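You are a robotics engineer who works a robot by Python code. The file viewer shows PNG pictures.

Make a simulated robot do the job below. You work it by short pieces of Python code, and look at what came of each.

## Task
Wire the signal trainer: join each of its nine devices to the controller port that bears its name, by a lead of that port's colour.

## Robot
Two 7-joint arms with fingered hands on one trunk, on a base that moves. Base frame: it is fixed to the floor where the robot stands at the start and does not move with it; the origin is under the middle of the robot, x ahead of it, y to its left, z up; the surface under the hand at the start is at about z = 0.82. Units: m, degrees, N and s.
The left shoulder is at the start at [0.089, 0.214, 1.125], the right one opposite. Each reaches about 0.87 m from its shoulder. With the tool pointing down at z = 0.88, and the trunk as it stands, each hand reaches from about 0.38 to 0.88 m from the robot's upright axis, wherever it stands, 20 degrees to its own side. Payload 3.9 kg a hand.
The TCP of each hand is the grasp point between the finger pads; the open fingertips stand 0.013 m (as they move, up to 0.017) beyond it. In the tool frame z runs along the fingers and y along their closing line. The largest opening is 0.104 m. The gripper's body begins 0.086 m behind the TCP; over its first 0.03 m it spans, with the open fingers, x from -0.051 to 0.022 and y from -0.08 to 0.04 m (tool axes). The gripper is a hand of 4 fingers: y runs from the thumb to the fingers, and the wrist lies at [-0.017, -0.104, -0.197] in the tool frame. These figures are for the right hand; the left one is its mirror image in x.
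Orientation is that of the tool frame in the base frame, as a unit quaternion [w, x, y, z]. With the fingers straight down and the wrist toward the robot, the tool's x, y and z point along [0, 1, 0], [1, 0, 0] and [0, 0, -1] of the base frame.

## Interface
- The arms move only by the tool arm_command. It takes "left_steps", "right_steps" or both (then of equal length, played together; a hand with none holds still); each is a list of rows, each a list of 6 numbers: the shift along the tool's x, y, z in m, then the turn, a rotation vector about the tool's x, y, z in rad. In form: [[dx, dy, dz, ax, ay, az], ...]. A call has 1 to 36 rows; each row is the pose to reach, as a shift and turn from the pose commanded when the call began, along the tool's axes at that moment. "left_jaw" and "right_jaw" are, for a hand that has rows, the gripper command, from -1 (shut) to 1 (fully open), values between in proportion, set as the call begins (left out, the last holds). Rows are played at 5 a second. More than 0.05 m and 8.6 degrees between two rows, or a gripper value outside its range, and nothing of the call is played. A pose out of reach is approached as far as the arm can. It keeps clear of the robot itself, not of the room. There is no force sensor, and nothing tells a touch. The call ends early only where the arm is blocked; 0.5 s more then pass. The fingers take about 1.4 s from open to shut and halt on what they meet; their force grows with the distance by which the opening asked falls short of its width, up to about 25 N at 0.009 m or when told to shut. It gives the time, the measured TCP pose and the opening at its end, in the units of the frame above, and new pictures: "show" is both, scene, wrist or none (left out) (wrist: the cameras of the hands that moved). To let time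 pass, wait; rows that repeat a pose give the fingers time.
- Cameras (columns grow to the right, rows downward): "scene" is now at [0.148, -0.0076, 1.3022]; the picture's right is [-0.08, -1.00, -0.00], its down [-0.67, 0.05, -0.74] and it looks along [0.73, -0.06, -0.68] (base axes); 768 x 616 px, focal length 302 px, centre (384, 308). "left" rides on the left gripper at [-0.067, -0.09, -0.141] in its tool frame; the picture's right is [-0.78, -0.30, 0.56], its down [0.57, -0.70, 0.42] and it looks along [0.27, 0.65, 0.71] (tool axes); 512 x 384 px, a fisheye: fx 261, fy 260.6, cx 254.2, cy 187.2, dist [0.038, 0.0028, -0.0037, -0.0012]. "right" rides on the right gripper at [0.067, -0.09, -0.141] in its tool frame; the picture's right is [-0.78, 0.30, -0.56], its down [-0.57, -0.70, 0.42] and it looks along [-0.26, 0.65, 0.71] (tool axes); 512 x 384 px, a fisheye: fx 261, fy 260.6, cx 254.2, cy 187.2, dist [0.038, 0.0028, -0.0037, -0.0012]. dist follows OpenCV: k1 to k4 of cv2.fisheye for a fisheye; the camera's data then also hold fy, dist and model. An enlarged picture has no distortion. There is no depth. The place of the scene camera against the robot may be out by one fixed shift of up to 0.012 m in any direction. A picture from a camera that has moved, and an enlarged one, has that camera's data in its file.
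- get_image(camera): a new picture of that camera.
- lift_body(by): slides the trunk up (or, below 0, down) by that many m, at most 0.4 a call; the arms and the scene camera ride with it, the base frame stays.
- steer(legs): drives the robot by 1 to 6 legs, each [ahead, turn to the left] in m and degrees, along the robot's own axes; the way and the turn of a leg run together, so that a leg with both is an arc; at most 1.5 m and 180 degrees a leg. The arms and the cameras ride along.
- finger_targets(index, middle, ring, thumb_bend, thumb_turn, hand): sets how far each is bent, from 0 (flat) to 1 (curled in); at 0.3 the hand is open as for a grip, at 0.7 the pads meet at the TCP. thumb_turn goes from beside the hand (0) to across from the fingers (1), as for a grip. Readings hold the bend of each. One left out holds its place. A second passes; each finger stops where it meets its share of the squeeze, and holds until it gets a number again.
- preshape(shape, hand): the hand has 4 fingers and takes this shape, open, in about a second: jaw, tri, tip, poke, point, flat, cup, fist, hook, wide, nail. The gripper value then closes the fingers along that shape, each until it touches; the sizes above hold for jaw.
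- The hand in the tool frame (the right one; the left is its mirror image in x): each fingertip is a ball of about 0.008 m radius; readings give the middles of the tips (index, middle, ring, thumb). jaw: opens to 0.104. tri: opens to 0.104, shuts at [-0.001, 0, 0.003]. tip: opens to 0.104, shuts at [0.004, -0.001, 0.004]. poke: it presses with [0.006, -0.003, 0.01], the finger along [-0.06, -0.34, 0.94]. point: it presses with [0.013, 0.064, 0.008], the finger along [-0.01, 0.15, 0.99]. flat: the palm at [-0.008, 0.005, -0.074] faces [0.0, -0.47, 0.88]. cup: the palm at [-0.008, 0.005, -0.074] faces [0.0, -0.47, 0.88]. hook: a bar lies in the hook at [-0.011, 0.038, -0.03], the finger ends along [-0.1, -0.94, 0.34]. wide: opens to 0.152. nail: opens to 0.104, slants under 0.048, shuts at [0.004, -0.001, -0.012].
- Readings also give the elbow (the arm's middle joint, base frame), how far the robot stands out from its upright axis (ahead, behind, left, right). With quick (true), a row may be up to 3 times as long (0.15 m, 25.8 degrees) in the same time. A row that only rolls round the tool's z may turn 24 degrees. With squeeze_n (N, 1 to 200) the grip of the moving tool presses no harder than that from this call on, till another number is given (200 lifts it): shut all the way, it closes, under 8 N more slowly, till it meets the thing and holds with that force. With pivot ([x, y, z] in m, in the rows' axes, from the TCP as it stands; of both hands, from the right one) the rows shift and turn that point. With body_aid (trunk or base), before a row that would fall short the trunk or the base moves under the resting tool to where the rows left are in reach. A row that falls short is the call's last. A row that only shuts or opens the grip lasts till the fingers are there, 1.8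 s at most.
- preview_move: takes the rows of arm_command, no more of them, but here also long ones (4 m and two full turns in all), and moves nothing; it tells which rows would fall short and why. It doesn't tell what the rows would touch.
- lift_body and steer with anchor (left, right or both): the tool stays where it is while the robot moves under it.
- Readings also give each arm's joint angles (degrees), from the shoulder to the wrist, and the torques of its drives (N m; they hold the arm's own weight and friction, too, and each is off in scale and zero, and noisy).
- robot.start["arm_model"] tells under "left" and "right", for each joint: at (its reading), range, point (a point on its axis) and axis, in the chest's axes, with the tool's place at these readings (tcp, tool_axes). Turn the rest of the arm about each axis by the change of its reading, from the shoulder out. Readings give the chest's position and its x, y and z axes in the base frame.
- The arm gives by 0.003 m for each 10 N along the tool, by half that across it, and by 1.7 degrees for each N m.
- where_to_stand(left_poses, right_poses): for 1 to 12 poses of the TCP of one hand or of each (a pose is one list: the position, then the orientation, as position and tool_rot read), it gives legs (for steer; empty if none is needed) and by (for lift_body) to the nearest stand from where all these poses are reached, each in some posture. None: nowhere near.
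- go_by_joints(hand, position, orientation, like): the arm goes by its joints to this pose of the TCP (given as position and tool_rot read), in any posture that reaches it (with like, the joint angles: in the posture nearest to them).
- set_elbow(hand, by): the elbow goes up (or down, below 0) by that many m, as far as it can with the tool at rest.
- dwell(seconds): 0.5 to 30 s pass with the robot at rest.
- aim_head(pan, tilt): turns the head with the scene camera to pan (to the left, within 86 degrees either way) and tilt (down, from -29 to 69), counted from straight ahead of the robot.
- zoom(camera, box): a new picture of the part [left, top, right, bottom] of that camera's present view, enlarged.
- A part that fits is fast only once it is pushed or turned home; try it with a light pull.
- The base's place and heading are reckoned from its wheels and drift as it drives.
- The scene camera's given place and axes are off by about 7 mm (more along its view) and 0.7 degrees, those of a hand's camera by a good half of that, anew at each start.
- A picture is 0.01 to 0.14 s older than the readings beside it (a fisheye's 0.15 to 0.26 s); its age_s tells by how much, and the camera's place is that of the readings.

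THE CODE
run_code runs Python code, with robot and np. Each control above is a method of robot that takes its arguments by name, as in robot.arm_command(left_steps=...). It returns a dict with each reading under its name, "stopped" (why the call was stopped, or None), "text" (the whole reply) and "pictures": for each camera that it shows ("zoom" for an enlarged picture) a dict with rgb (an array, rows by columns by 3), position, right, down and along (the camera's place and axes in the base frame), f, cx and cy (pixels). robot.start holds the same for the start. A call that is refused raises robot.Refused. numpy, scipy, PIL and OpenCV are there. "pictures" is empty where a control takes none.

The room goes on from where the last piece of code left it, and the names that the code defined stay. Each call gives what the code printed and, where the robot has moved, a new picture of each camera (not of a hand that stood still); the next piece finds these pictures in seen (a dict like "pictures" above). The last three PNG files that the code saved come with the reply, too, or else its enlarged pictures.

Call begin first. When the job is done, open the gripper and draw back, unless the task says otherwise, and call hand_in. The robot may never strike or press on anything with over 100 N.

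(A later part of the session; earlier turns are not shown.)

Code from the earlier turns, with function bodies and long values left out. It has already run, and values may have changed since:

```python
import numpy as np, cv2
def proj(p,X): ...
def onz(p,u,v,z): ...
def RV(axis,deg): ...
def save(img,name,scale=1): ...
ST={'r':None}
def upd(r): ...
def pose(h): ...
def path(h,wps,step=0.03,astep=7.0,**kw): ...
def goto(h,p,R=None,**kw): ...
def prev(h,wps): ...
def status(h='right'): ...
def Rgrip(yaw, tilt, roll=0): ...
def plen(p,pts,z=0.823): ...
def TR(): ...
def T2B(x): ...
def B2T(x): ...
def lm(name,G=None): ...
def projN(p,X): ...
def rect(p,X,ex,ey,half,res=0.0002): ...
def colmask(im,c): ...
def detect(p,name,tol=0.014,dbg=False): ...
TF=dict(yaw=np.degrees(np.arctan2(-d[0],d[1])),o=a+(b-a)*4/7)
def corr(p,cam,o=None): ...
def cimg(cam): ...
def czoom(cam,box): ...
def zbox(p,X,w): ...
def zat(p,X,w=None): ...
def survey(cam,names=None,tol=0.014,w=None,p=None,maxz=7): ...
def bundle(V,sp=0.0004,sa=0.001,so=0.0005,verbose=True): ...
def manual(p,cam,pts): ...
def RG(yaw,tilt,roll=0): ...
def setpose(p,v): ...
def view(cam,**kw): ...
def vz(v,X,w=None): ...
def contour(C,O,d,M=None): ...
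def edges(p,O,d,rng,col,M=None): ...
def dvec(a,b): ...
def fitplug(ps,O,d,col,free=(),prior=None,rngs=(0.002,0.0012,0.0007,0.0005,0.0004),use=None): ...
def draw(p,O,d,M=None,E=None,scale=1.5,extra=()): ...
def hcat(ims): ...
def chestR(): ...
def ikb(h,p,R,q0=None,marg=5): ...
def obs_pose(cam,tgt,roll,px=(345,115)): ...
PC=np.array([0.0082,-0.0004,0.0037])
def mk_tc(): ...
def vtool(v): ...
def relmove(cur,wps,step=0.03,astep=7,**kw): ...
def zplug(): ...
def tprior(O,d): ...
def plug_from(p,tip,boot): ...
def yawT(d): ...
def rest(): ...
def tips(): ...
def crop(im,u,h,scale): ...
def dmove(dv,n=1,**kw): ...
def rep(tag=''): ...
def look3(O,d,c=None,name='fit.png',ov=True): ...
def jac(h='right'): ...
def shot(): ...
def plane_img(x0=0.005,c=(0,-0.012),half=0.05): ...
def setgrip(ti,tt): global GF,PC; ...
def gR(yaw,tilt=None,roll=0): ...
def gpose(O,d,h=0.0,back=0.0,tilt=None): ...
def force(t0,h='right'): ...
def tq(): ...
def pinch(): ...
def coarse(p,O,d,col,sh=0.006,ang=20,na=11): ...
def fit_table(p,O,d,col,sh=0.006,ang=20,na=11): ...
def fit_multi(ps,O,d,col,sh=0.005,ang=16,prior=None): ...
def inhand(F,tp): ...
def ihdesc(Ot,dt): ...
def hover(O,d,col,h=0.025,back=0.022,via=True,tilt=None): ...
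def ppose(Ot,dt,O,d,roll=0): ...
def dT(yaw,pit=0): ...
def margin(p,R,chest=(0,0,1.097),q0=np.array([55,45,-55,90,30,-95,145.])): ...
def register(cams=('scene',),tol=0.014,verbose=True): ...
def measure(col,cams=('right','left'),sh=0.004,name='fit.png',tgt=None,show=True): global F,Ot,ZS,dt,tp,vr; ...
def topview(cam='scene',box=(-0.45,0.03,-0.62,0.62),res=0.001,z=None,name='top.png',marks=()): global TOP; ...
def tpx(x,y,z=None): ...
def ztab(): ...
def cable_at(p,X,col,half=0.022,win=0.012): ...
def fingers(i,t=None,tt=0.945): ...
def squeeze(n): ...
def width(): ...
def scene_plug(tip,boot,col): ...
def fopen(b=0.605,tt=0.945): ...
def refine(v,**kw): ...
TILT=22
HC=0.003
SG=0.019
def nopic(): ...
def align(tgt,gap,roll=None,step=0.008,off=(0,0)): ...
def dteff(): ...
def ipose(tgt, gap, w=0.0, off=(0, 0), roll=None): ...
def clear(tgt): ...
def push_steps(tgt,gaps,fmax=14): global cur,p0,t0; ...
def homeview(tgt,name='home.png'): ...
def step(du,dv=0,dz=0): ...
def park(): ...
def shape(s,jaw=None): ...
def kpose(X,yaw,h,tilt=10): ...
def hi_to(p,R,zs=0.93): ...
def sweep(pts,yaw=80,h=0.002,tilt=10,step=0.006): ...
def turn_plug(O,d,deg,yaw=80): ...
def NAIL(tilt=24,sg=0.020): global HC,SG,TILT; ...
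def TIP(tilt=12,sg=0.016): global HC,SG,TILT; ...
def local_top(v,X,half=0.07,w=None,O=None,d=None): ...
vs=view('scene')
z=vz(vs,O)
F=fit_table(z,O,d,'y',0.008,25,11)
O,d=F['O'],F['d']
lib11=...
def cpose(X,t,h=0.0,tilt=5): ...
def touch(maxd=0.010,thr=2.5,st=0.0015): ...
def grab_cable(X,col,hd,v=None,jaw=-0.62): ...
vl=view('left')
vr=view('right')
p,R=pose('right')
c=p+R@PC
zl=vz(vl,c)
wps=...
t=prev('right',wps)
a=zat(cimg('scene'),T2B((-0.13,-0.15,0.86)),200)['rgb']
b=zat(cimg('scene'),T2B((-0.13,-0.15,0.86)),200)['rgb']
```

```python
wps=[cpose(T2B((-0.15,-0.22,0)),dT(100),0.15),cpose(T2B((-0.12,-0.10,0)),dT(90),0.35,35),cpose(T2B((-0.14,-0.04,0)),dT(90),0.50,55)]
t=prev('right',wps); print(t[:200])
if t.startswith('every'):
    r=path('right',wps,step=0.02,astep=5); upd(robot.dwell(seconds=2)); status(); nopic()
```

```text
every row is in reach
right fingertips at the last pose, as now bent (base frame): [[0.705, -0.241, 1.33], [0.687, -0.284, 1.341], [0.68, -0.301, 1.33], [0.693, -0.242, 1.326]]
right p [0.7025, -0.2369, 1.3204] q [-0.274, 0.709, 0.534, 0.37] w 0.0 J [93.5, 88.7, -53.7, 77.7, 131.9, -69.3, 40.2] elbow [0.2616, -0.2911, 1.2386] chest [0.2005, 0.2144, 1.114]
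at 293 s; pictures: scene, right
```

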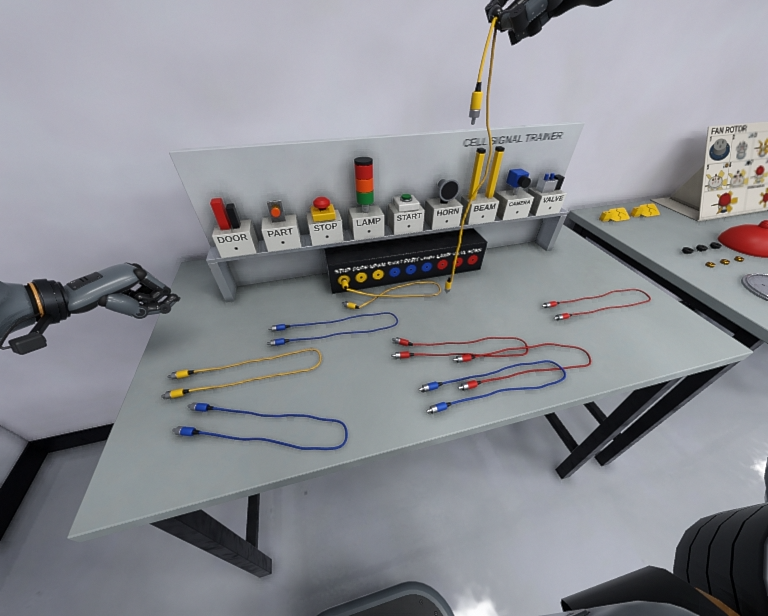

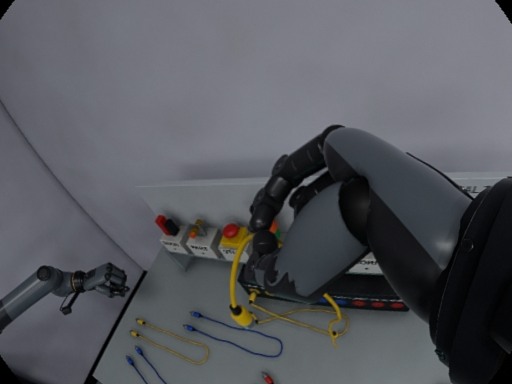

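```python
W=[(-0.16,0.05,0.50,90,55),(-0.16,0.045,0.475,90,55),(-0.15,-0.02,0.42,90,45),(-0.12,-0.14,0.31,90,30),(-0.09,-0.25,0.18,100,10),(-0.16,-0.19,0.10,110,5),(-0.165,-0.19,0.06,110,5),(-0.135,-0.24,0.005,112,5)]
wps=[cpose(T2B((u,v,0)),dT(y),h,t) for u,v,h,y,t in W]
t=prev('right',wps); print(t[:100])
path('right',wps[:1],step=0.01); upd(robot.dwell(seconds=3)); path('right',wps[1:],step=0.015,astep=5); upd(robot.dwell(seconds=1.5))
shape('nail',-0.6); dmove([0,0,0.05],4); upd(robot.dwell(seconds=2)); park(); topview()
```

```text
every row is in reach
right fingertips at the last pose, as now bent (base frame): [[0.658, -0.434,
at 321 s; pictures: scene, right, top.png
```

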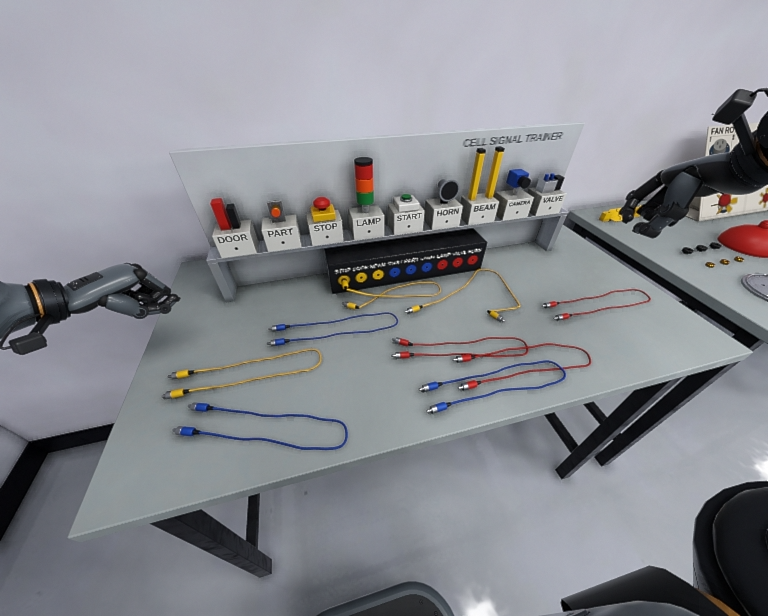

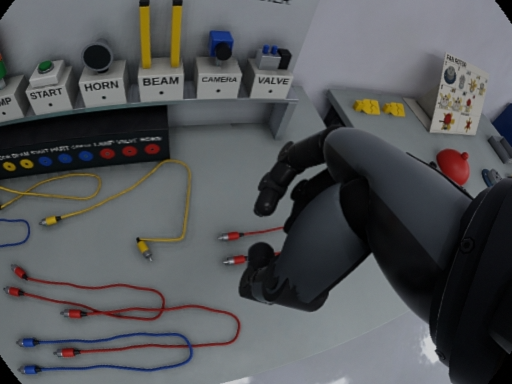

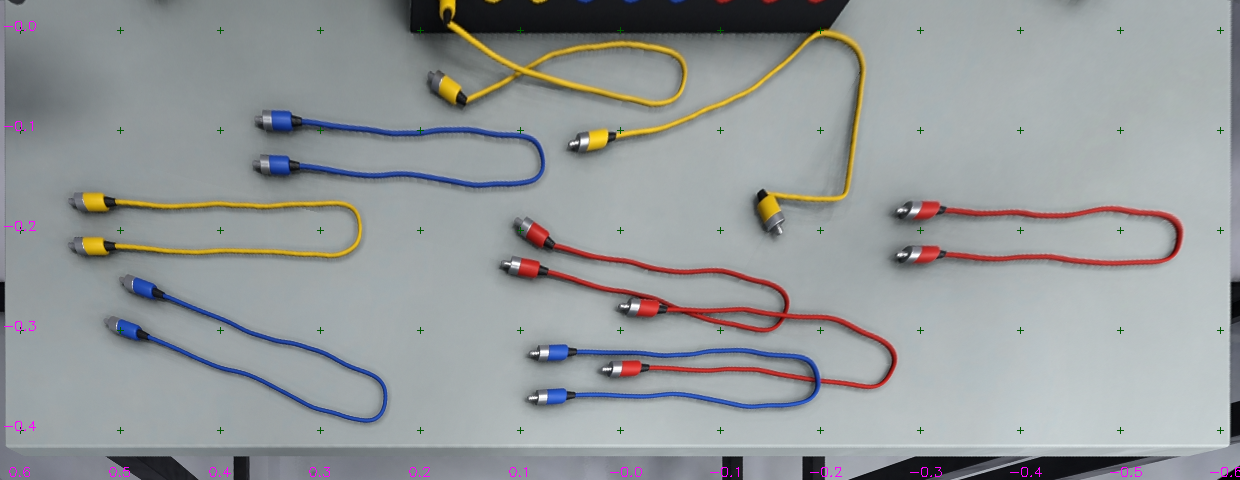

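```python
Xc,tc=grab_cable(tpx(640,101),'y',85,jaw=-0.68)
dmove([0,0,0.016],2); rest(); p,R=pose('right')
W=[(-0.12,0.0,0.08,100),(-0.19,0.09,0.08,130),(-0.20,0.17,0.06,150),(-0.215,0.19,0.012,155)]
wps=[cpose(T2B((u,v,0)),dT(y),h,5) for u,v,h,y in W]
for u,v,h,y in W: print(round(np.linalg.norm(np.array([u,v,ztab()+h])-[-0.04,0.176,0.859]),3),end=' ')
t=prev('right',wps); print(t[:200]); save(zat(cimg('scene'),p,200)['rgb'],'s.png')
```

```text
cable [-0.0677 -0.0208  0.821 ] (76.3, 0.0) {'d0': np.float64(1.0), 'w': np.float64(5.1), 'l': 24}
touch [-0.0654 -0.0202  0.8289] [ 3.7 -0.7 -4.2]
shut 21.3 (array([ 0.0081,  0.0076, -0.0108]), array([ 0.001 , -0.0124, -0.0127]))
0.197 0.177 0.161 0.178 every row is in reach
right fingertips at the last pose, as now bent (base frame): [[0.695, 0.001, 0.839], [0.708, -0.017, 0.881], [0.72, -0.033, 0.886], [0.691, -0.013, 0.841]]
at 332 s; pictures: scene, right, s.png
```

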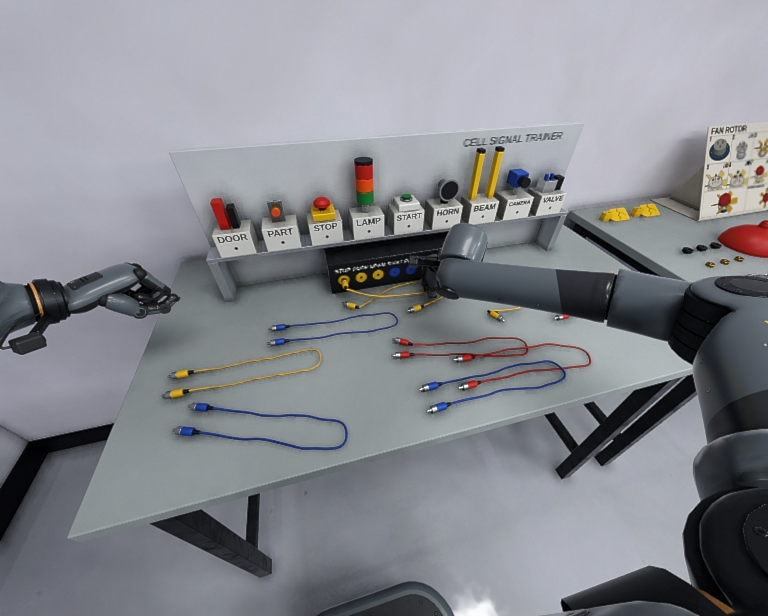

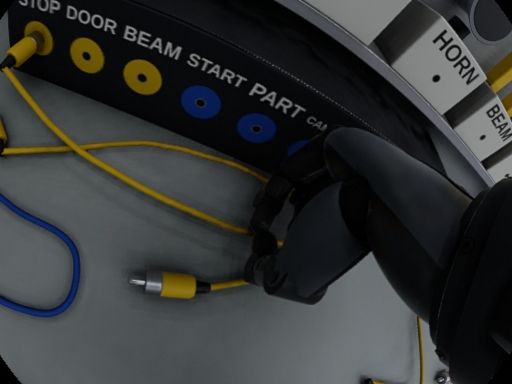

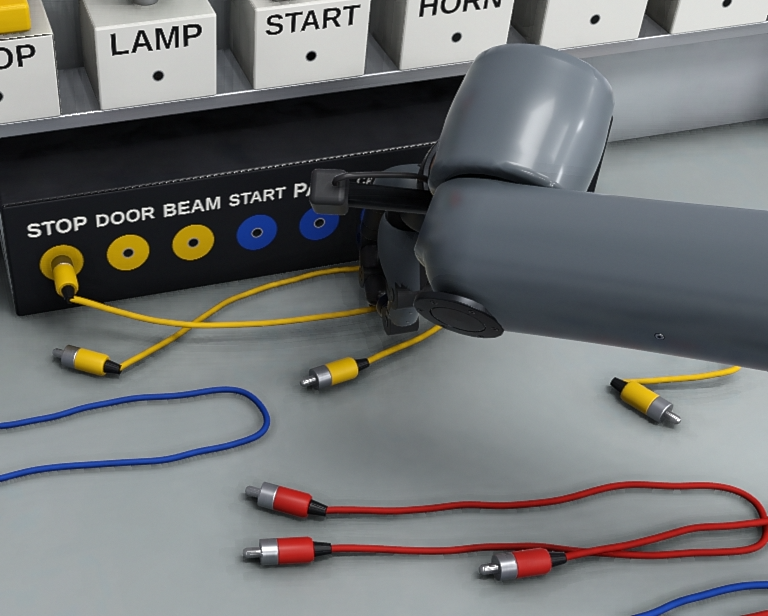

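```python
W=[(-0.12,0.0,0.08,70,8),(-0.18,0.09,0.08,55,12),(-0.20,0.17,0.06,48,15),(-0.215,0.20,0.012,45,15)]
wps=[cpose(T2B((u,v,0)),dT(y),h,t) for u,v,h,y,t in W]
t=prev('right',wps); print(t[:300])
if t.startswith('every'):
    path('right',wps,step=0.012,astep=5); upd(robot.dwell(seconds=1)); status()
    shape('nail',-0.6); dmove([0,0,0.05],4); upd(robot.dwell(seconds=1)); park(); topview()
```

```text
every row is in reach
right fingertips at the last pose, as now bent (base frame): [[0.702, 0.002, 0.84], [0.674, -0.006, 0.877], [0.654, -0.012, 0.878], [0.69, 0.011, 0.84]]
right p [0.6969, 0.0041, 0.8256] q [-0.032, 0.959, 0.25, 0.127] w 0.0 J [56.9, 46.2, -76.9, 120.9, 27.4, -98.5, 134.8] elbow [0.3953, -0.2311, 1.0239] chest [0.2003, 0.2146, 1.116]
at 347 s; pictures: scene, right, top.png
```

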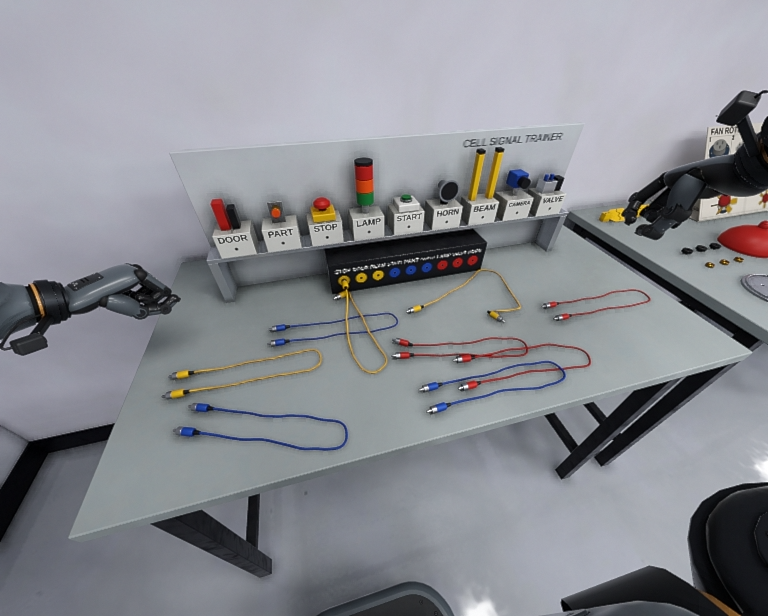

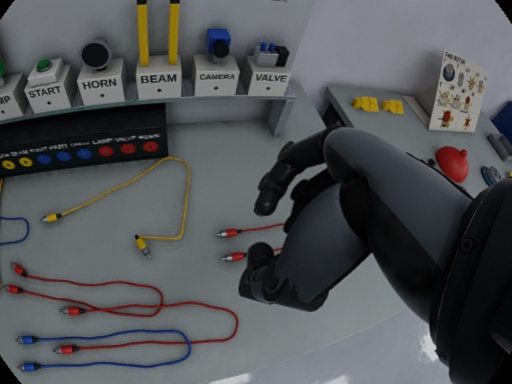

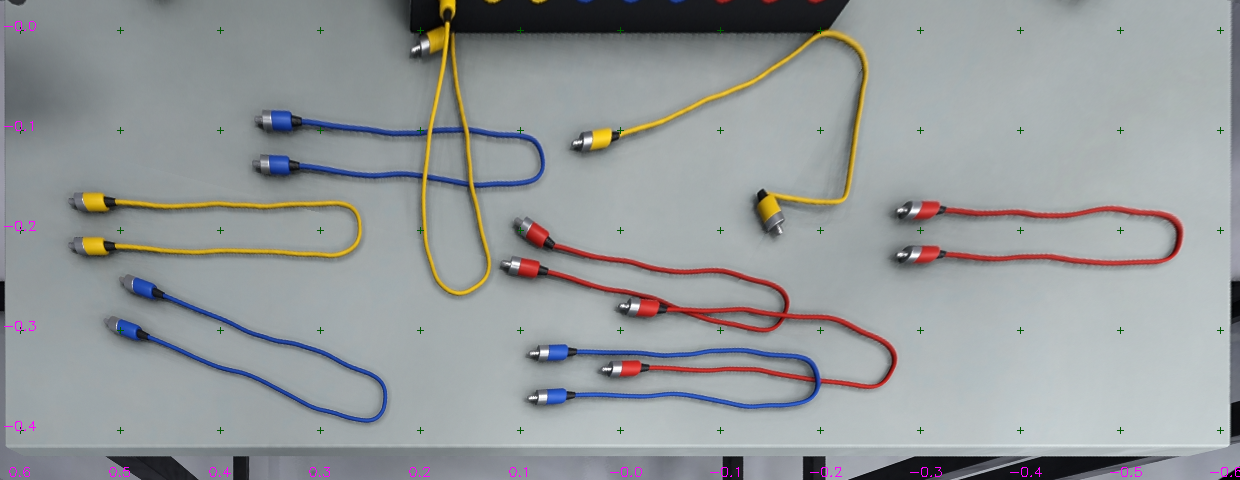

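```python
lib12=r'''
def rb(): return B2T([*ST['r']['robot x, y, heading'][:2],0])
def rhead(): return ST['r']['robot x, y, heading'][2]-TF['yaw']
def RB(x): return np.r_[ST['r']['robot x, y, heading'][:2],0]+chestR()@np.array(x,float)
def left_park():
    p,R=pose('left'); wp=[]
    q=p.copy(); q[2]=max(q[2],1.05); wp.append((q-dT(0)*0.04,R)); wp.append((RB((0.44,0.40,1.12)),chestR()@RLP))
    return path('left',wp,step=0.04,astep=8)
def goto_stand(u,v,hd=0.0,ang=35):
    x=rb(); h=rhead(); du,dv=u-x[0],v-x[1]
    if abs(dv)<0.015: legs=[[0,hd-h],[du,0]]
    else:
        s=np.sign(dv); a=np.radians(ang); S=abs(dv)/np.sin(a); D=du/np.cos(a); lb,lf=(S-D)/2,(S+D)/2
        legs=[[0,-s*ang-h],[-lb,0],[0,2*s*ang],[lf,0],[0,hd-s*ang]]
    r=upd(robot.steer(legs=[[float(a),float(b)] for a,b in legs if abs(a)>0.002 or abs(b)>0.3])); rest(); return r
'''
open('lib12.py','w').write(lib12); exec(lib12)
_,Ro=obs_pose(T2B((-0.22,0.55,0.95)),T2B((0,0.15,0.86)),45); RLP=chestR().T@RV([0,0,1],15)@Ro
print(prev('left',[(RB((0.44,0.40,1.12)),chestR()@RLP)])[:200])
left_park(); status('left')
goto_stand(-0.73,0.47); upd(robot.aim_head(pan=-22,tilt=42)); register(('scene',),tol=0.018); topview()
```

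```text
every row is in reach
left fingertips at the last pose, as now bent (base frame): [[0.686, 0.491, 1.147], [0.699, 0.5, 1.157], [0.709, 0.512, 1.17], [0.706, 0.455, 1.127]]
left p [0.7306, 0.4738, 1.1197] q [0.235, 0.889, 0.136, 0.367] w 0.0 J [-20.9, 51.7, 60.5, 133.0, 113.4, -63.3, -57.2] elbow [0.3261, 0.6608, 0.9674] chest [0.1998, 0.2144, 1.1154]
reg [16] [-1.5  0.3 -0.3] cost 0.1 robot [-0.7243  0.4735] 0.4
at 363 s; pictures: scene, right, left, top.png
```

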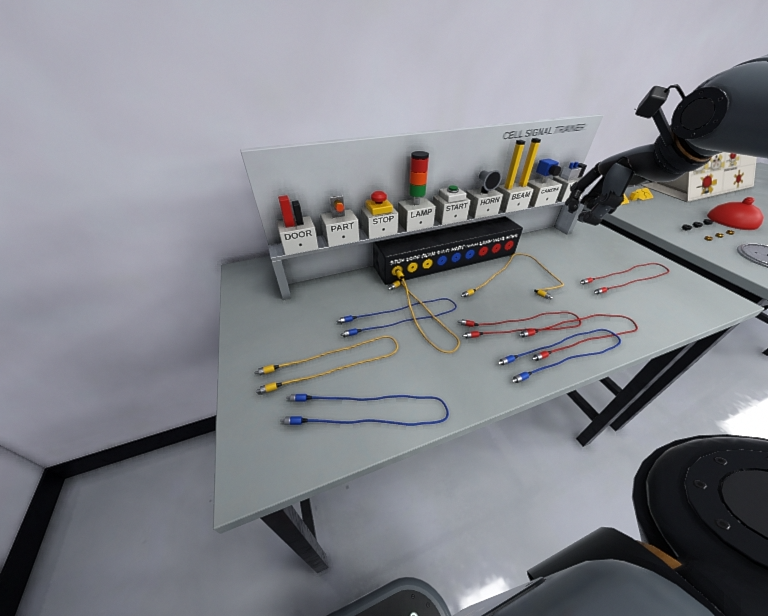

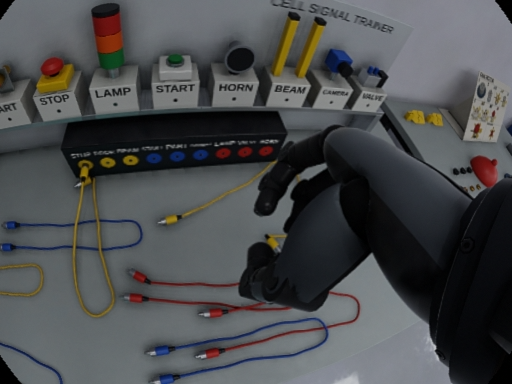

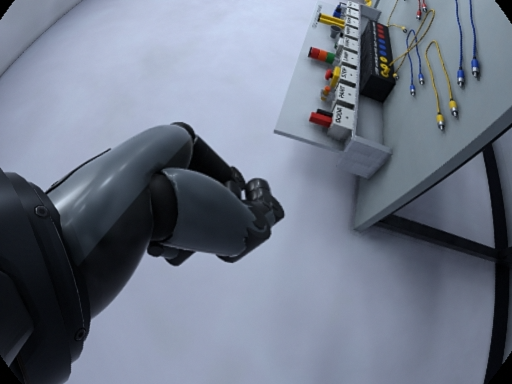

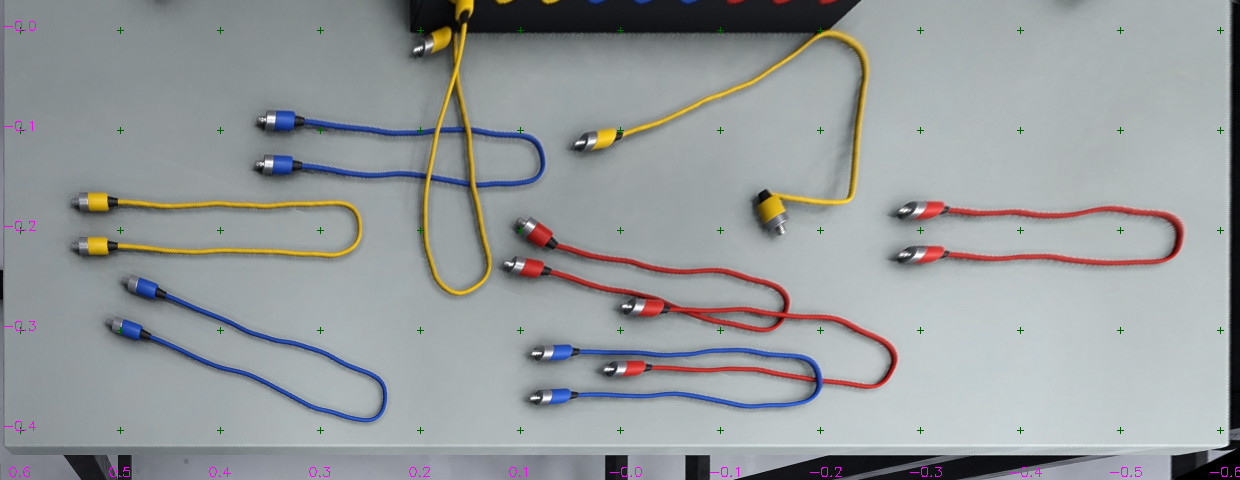

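```python
goto('right',T2B((-0.2,0.05,0.98)),gR(TF['yaw']+45,15),step=0.04)
X=T2B((-0.128,0.150,ztab()+0.005)); tc=dT(5)
NAIL(); hi_to(*cpose(X,tc,0.06,12)); shape('nail',-0.66); path('right',[cpose(X,tc,0.03,12)]); rest()
vr=view('right'); z=vz(vr,X,100); Xc,t2,info=cable_at(z,X,'y',half=0.012); print(B2T(Xc),yawT(t2),info); status()
save(draw(z,None,None,scale=1,extra=[X,Xc]),'s.png')
```

```text
[-0.1233  0.1494  0.821 ] (-174.9, 0.0) {'d0': np.float64(0.0), 'w': np.float64(4.4), 'l': 15}
right p [0.766, -0.0671, 0.8452] q [0.009, 0.99, -0.097, 0.106] w 0.0174 J [52.3, 67.2, -64.2, 108.5, 44.5, -100.1, 141.7] elbow [0.4066, -0.0886, 1.0741] chest [0.279, 0.4139, 1.1144]
at 369 s; pictures: scene, right, s.png
```

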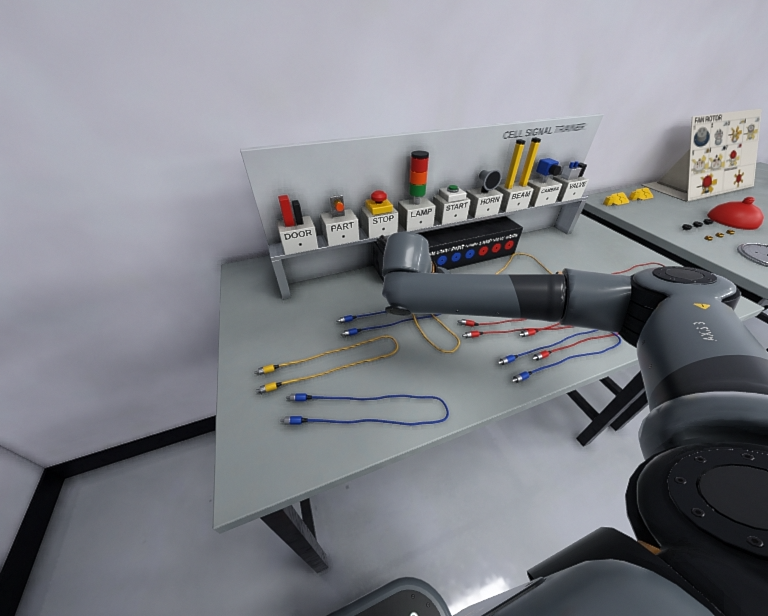

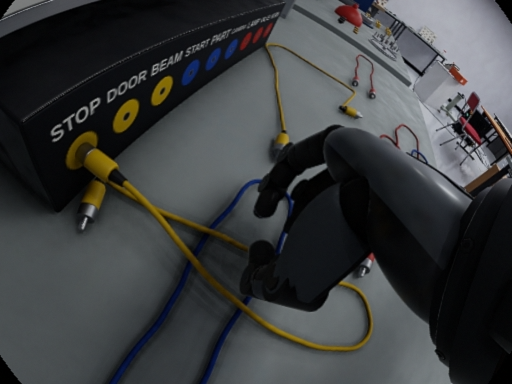

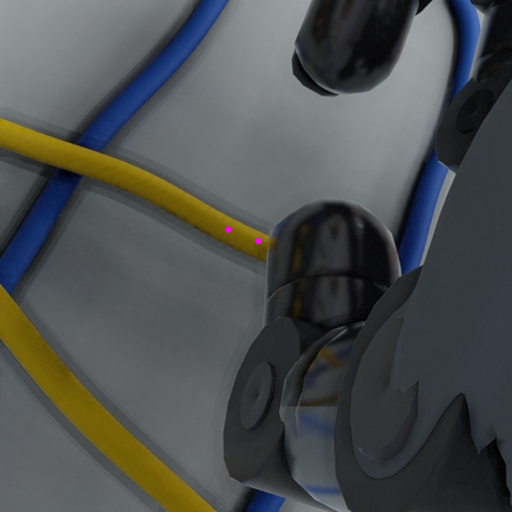

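```python
path('right',[cpose(X,tc,0.005,12)],step=0.008); rest(); print(touch().round(1),pinch())
r=upd(robot.arm_command(right_steps=[[0]*6]*2,right_jaw=-1,squeeze_n=5)); print(width())
dmove([0,0,0.012],2); print(width())
path('right',[cpose(T2B((-0.19,0.135,0)),dT(10),0.03,12)],step=0.008); rest(); print(width()); nopic()
```

```text
[ 2.4 -1.4 -5. ] [-0.1302  0.1484  0.8287]
17.0
17.6
17.6
at 379 s; pictures: scene, right
```

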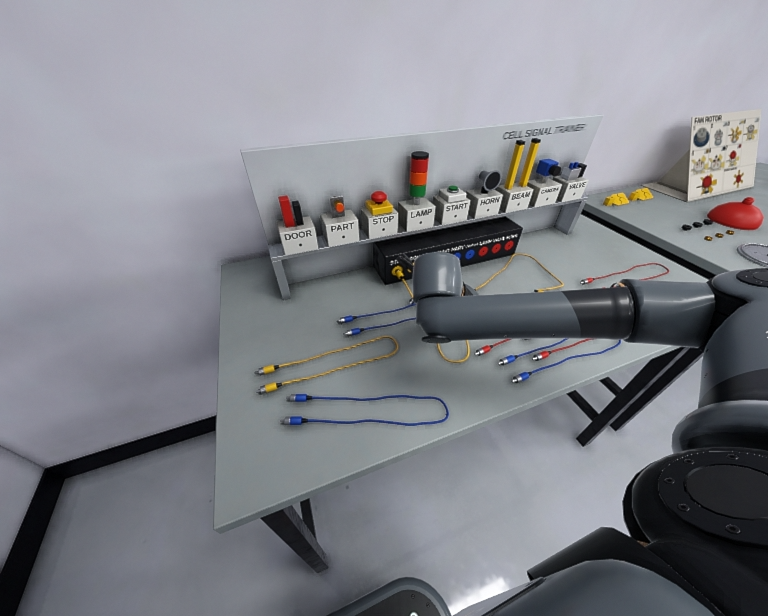

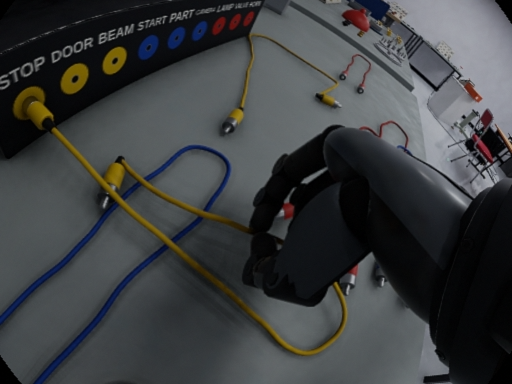

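```python
W=[(-0.21,0.08,0.08,30,10),(-0.22,0.07,0.17,55,8),(-0.29,0.10,0.17,88,5)]
wps=[cpose(T2B((u,v,0)),dT(y),h,t) for u,v,h,y,t in W]
t=prev('right',wps); print(t[:100])
path('right',wps,step=0.012,astep=5); upd(robot.dwell(seconds=2)); status(); save(zat(cimg('scene'),T2B((-0.25,0.15,0.88)),260)['rgb'],'s.png')
```

```text
every row is in reach
right fingertips at the last pose, as now bent (base frame): [[0.603, -0.071, 
right p [0.5982, -0.0754, 0.9856] q [-0.025, 0.809, 0.586, 0.04] w 0.0 J [53.7, 137.8, -61.6, 142.7, 96.7, -31.8, 36.6] elbow [0.1533, -0.0162, 1.2833] chest [0.2791, 0.4137, 1.1155]
at 387 s; pictures: scene, right, s.png
```

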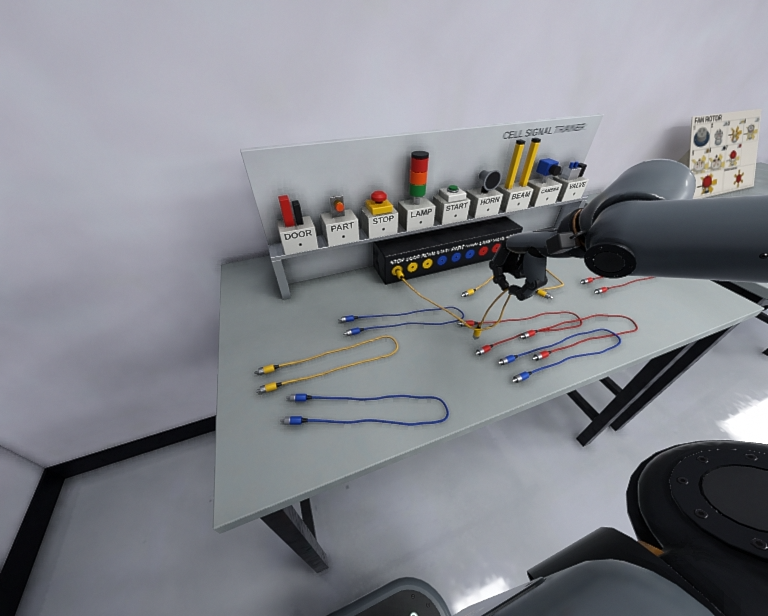

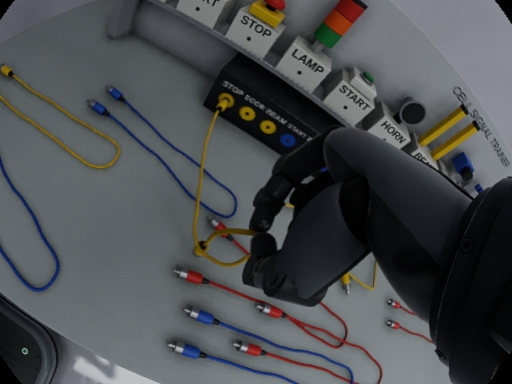

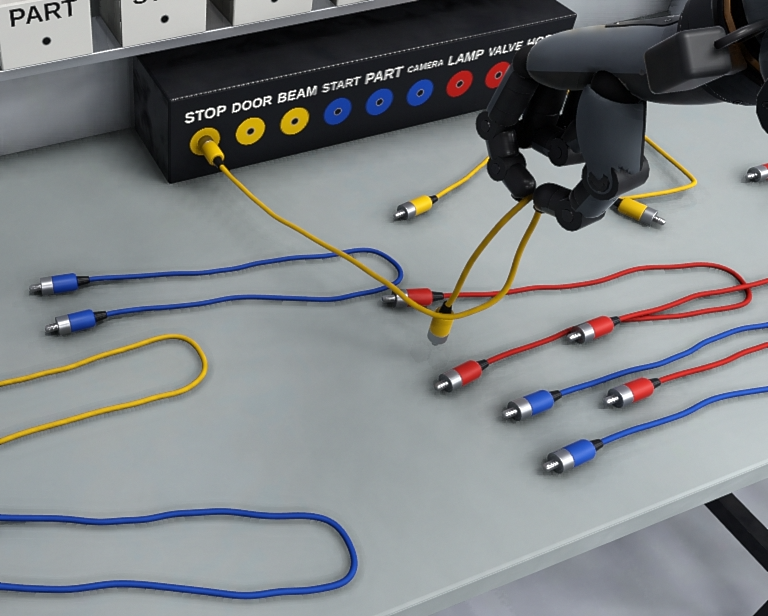

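```python
W=[(-0.28,0.10,0.285,88,5),(-0.28,0.13,0.285,150,5),(-0.27,0.15,0.19,150,5)]
wps=[cpose(T2B((u,v,0)),dT(y),h,t) for u,v,h,y,t in W]
for u,v,h,y,t in W: print(round(np.linalg.norm(np.array([u,v,ztab()+h])-[-0.04,0.176,0.859]),3),end=' ')
t=prev('right',wps); print(t[:200])
if t.startswith('every'):
    path('right',wps,step=0.012,astep=5); upd(robot.dwell(seconds=2)); status(); save(zat(cimg('scene'),T2B((-0.25,0.15,0.88)),260)['rgb'],'s.png')
```

```text
0.351 0.346 0.276 every row is in reach
right fingertips at the last pose, as now bent (base frame): [[0.631, -0.02, 1.017], [0.641, -0.04, 1.056], [0.653, -0.057, 1.062], [0.624, -0.036, 1.018]]
right p [0.6336, -0.0272, 1.0047] q [-0.043, 0.391, 0.919, 0.014] w 0.0 J [67.3, 113.4, -60.6, 117.7, 138.8, -62.6, -42.1] elbow [0.2321, -0.0837, 1.23] chest [0.2791, 0.4136, 1.1155]
at 396 s; pictures: scene, right, s.png
```

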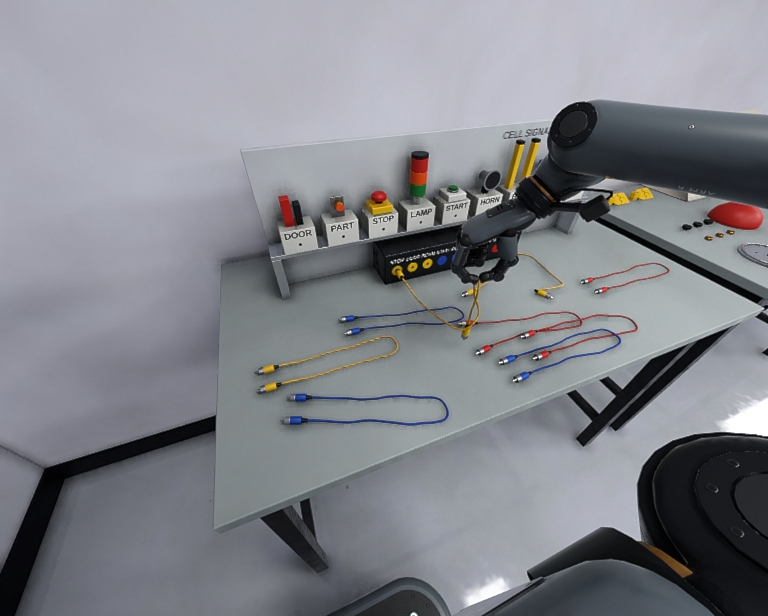

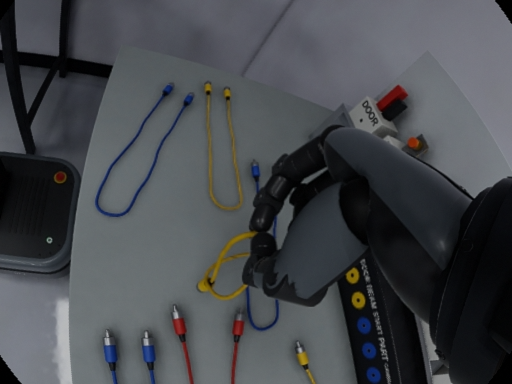

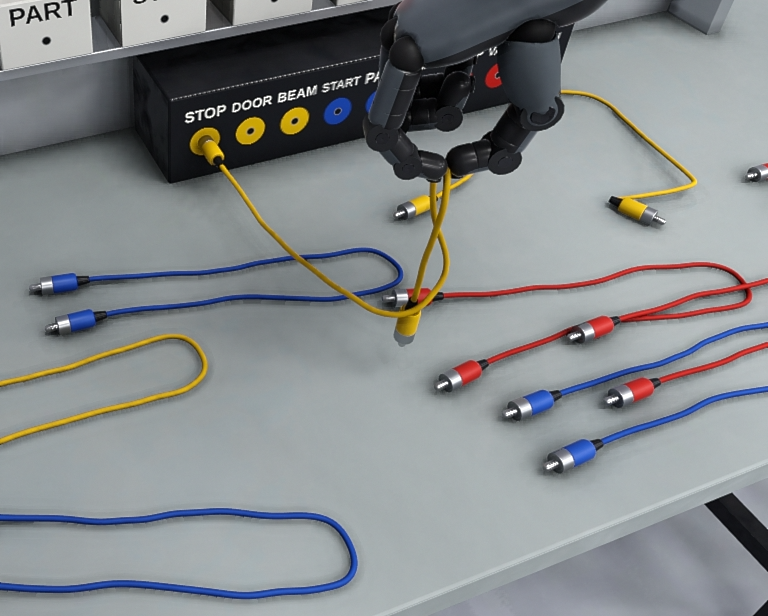

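```python
W=[(-0.27,0.17,0.20,90,5),(-0.275,0.19,0.165,65,8),(-0.32,0.16,0.10,60,10),(-0.345,0.13,0.04,60,12)]
wps=[cpose(T2B((u,v,0)),dT(y),h,t) for u,v,h,y,t in W]
t=prev('right',wps); print(t[:300])
if t.startswith('every'):
    path('right',wps,step=0.012,astep=5); upd(robot.dwell(seconds=2)); status(); nopic()
```

```text
right hand would fall short: row 4, 5, 6 (row 4: joint 2, 4 at its end (1 is at the shoulder); short by 0.037 m and 23.0 degrees; another posture of the arm reaches the last pose; with body_aid the robot looks for a place from which the rows are in reach)
right fingertips at the last pose, as now be
at 396 s; pictures: scene
```

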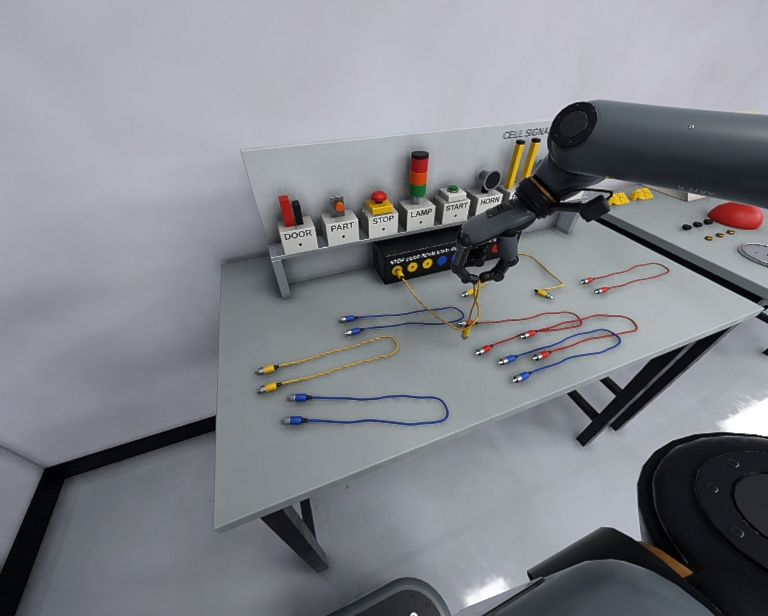

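```python
r=upd(robot.steer(legs=[[-0.10,0]],anchor='right')); rest(); print(rb())
t=prev('right',wps); print(t[:300])
if t.startswith('every'):
    path('right',wps,step=0.012,astep=5); upd(robot.dwell(seconds=2)); status(); nopic()
```

```text
[-0.8283  0.4732  0.    ]
every row is in reach
right fingertips at the last pose, as now bent (base frame): [[0.558, -0.027, 0.868], [0.534, -0.04, 0.904], [0.518, -0.052, 0.908], [0.542, -0.02, 0.869]]
right p [0.552, -0.0264, 0.8556] q [-0.039, 0.922, 0.373, 0.098] w 0.0 J [46.5, 112.1, -78.8, 138.5, 30.6, -42.9, 111.0] elbow [0.1357, -0.0649, 1.2084] chest [0.1816, 0.4416, 1.1141]
at 409 s; pictures: scene, right, left
```

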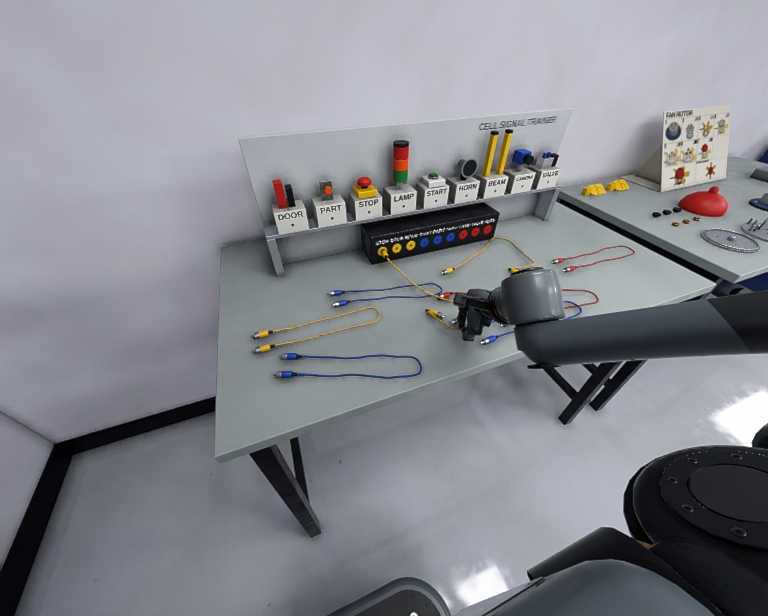

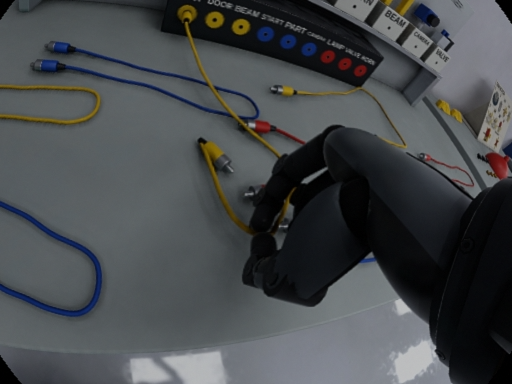

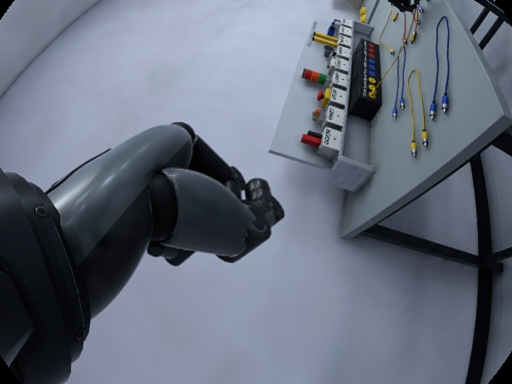

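```python
W=[(-0.31,0.17,0.13,70,8),(-0.265,0.215,0.185,82,5),(-0.265,0.215,0.165,82,5),(-0.278,0.135,0.115,82,5),(-0.288,0.07,0.035,82,8)]
wps=[cpose(T2B((u,v,0)),dT(y),h,t) for u,v,h,y,t in W]
t=prev('right',wps); print(t[:300])
if t.startswith('every'):
    path('right',wps[:2],step=0.015,astep=5); upd(robot.dwell(seconds=2)); a=zat(cimg('scene'),T2B((-0.25,0.2,0.88)),200)['rgb']
    path('right',wps[2:],step=0.01,astep=5); upd(robot.dwell(seconds=2)); b=zat(cimg('scene'),T2B((-0.25,0.2,0.88)),200)['rgb']; save(hcat([a,b]),'s.png')
```

```text
every row is in reach
right fingertips at the last pose, as now bent (base frame): [[0.596, -0.099, 0.863], [0.58, -0.118, 0.901], [0.569, -0.135, 0.906], [0.579, -0.098, 0.864]]
at 421 s; pictures: scene, right, s.png
```

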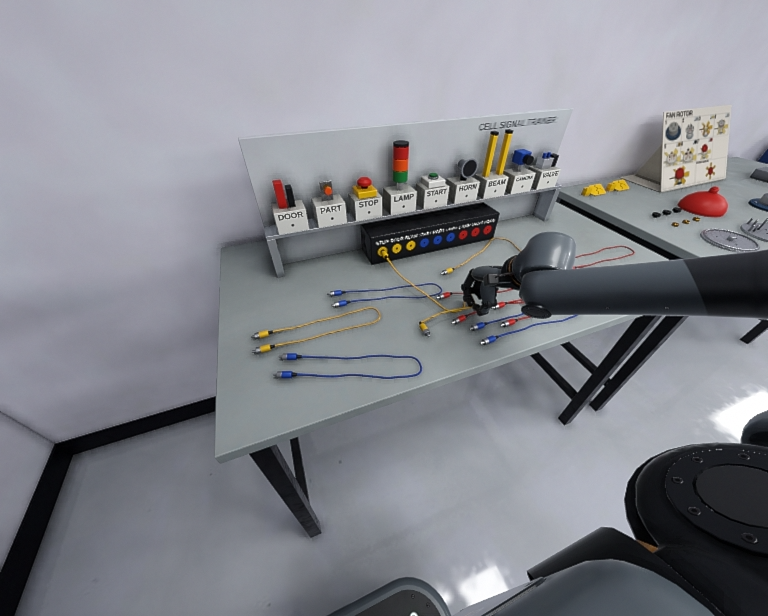

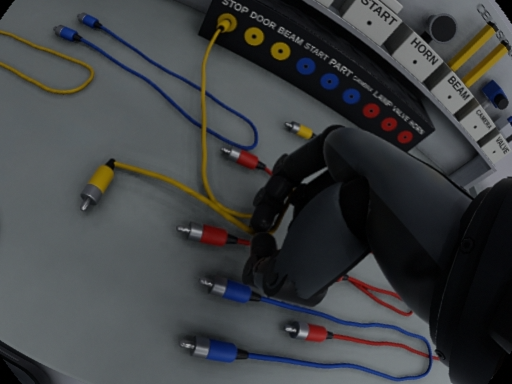

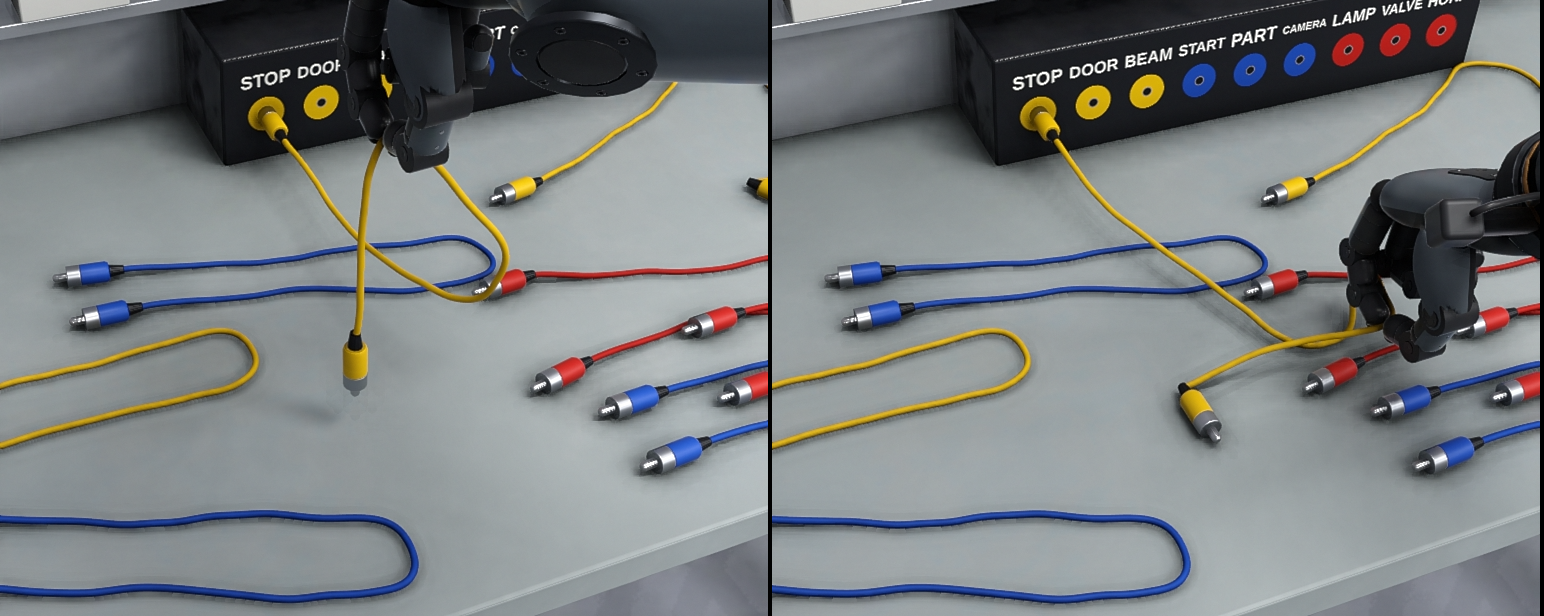

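```python
dmove([0,0,-0.012],2); shape('nail',-0.55); dmove([0,0,0.05],4); upd(robot.dwell(seconds=2)); park(); register(); topview(box=(-0.43,0.03,-0.3,0.62))
```

```text
path off: 0.0092 m 0.6 deg
time: 428.0
left_position: [0.7068, 0.7068, 1.1193]
left_tool_rot: [0.233, 0.888, 0.143, 0.37]
left_width: 0.0
left_shape: fist
left_bend: [0.99, 1.0, 1.0, 0.85, 0.84]
left_fingertips: [[-0.0082, -0.005, -0.0565], [0.0104, -0.0072, -0.0559], [0.0297, -0.0092, -0.0612], [-0.0211, 0.0163, -0.0178]]
left_joint angles: [-20.7, 51.7, 60.3, 133.2, 113.1, -63.2, -56.9]
left_joint torques: [2.98, 8.89, 7.
reg [17] [0.9 1.5 1.6] cost 0.1 robot [-0.8281  0.473 ] 0.4
at 429 s; pictures: scene, right, top.png
```

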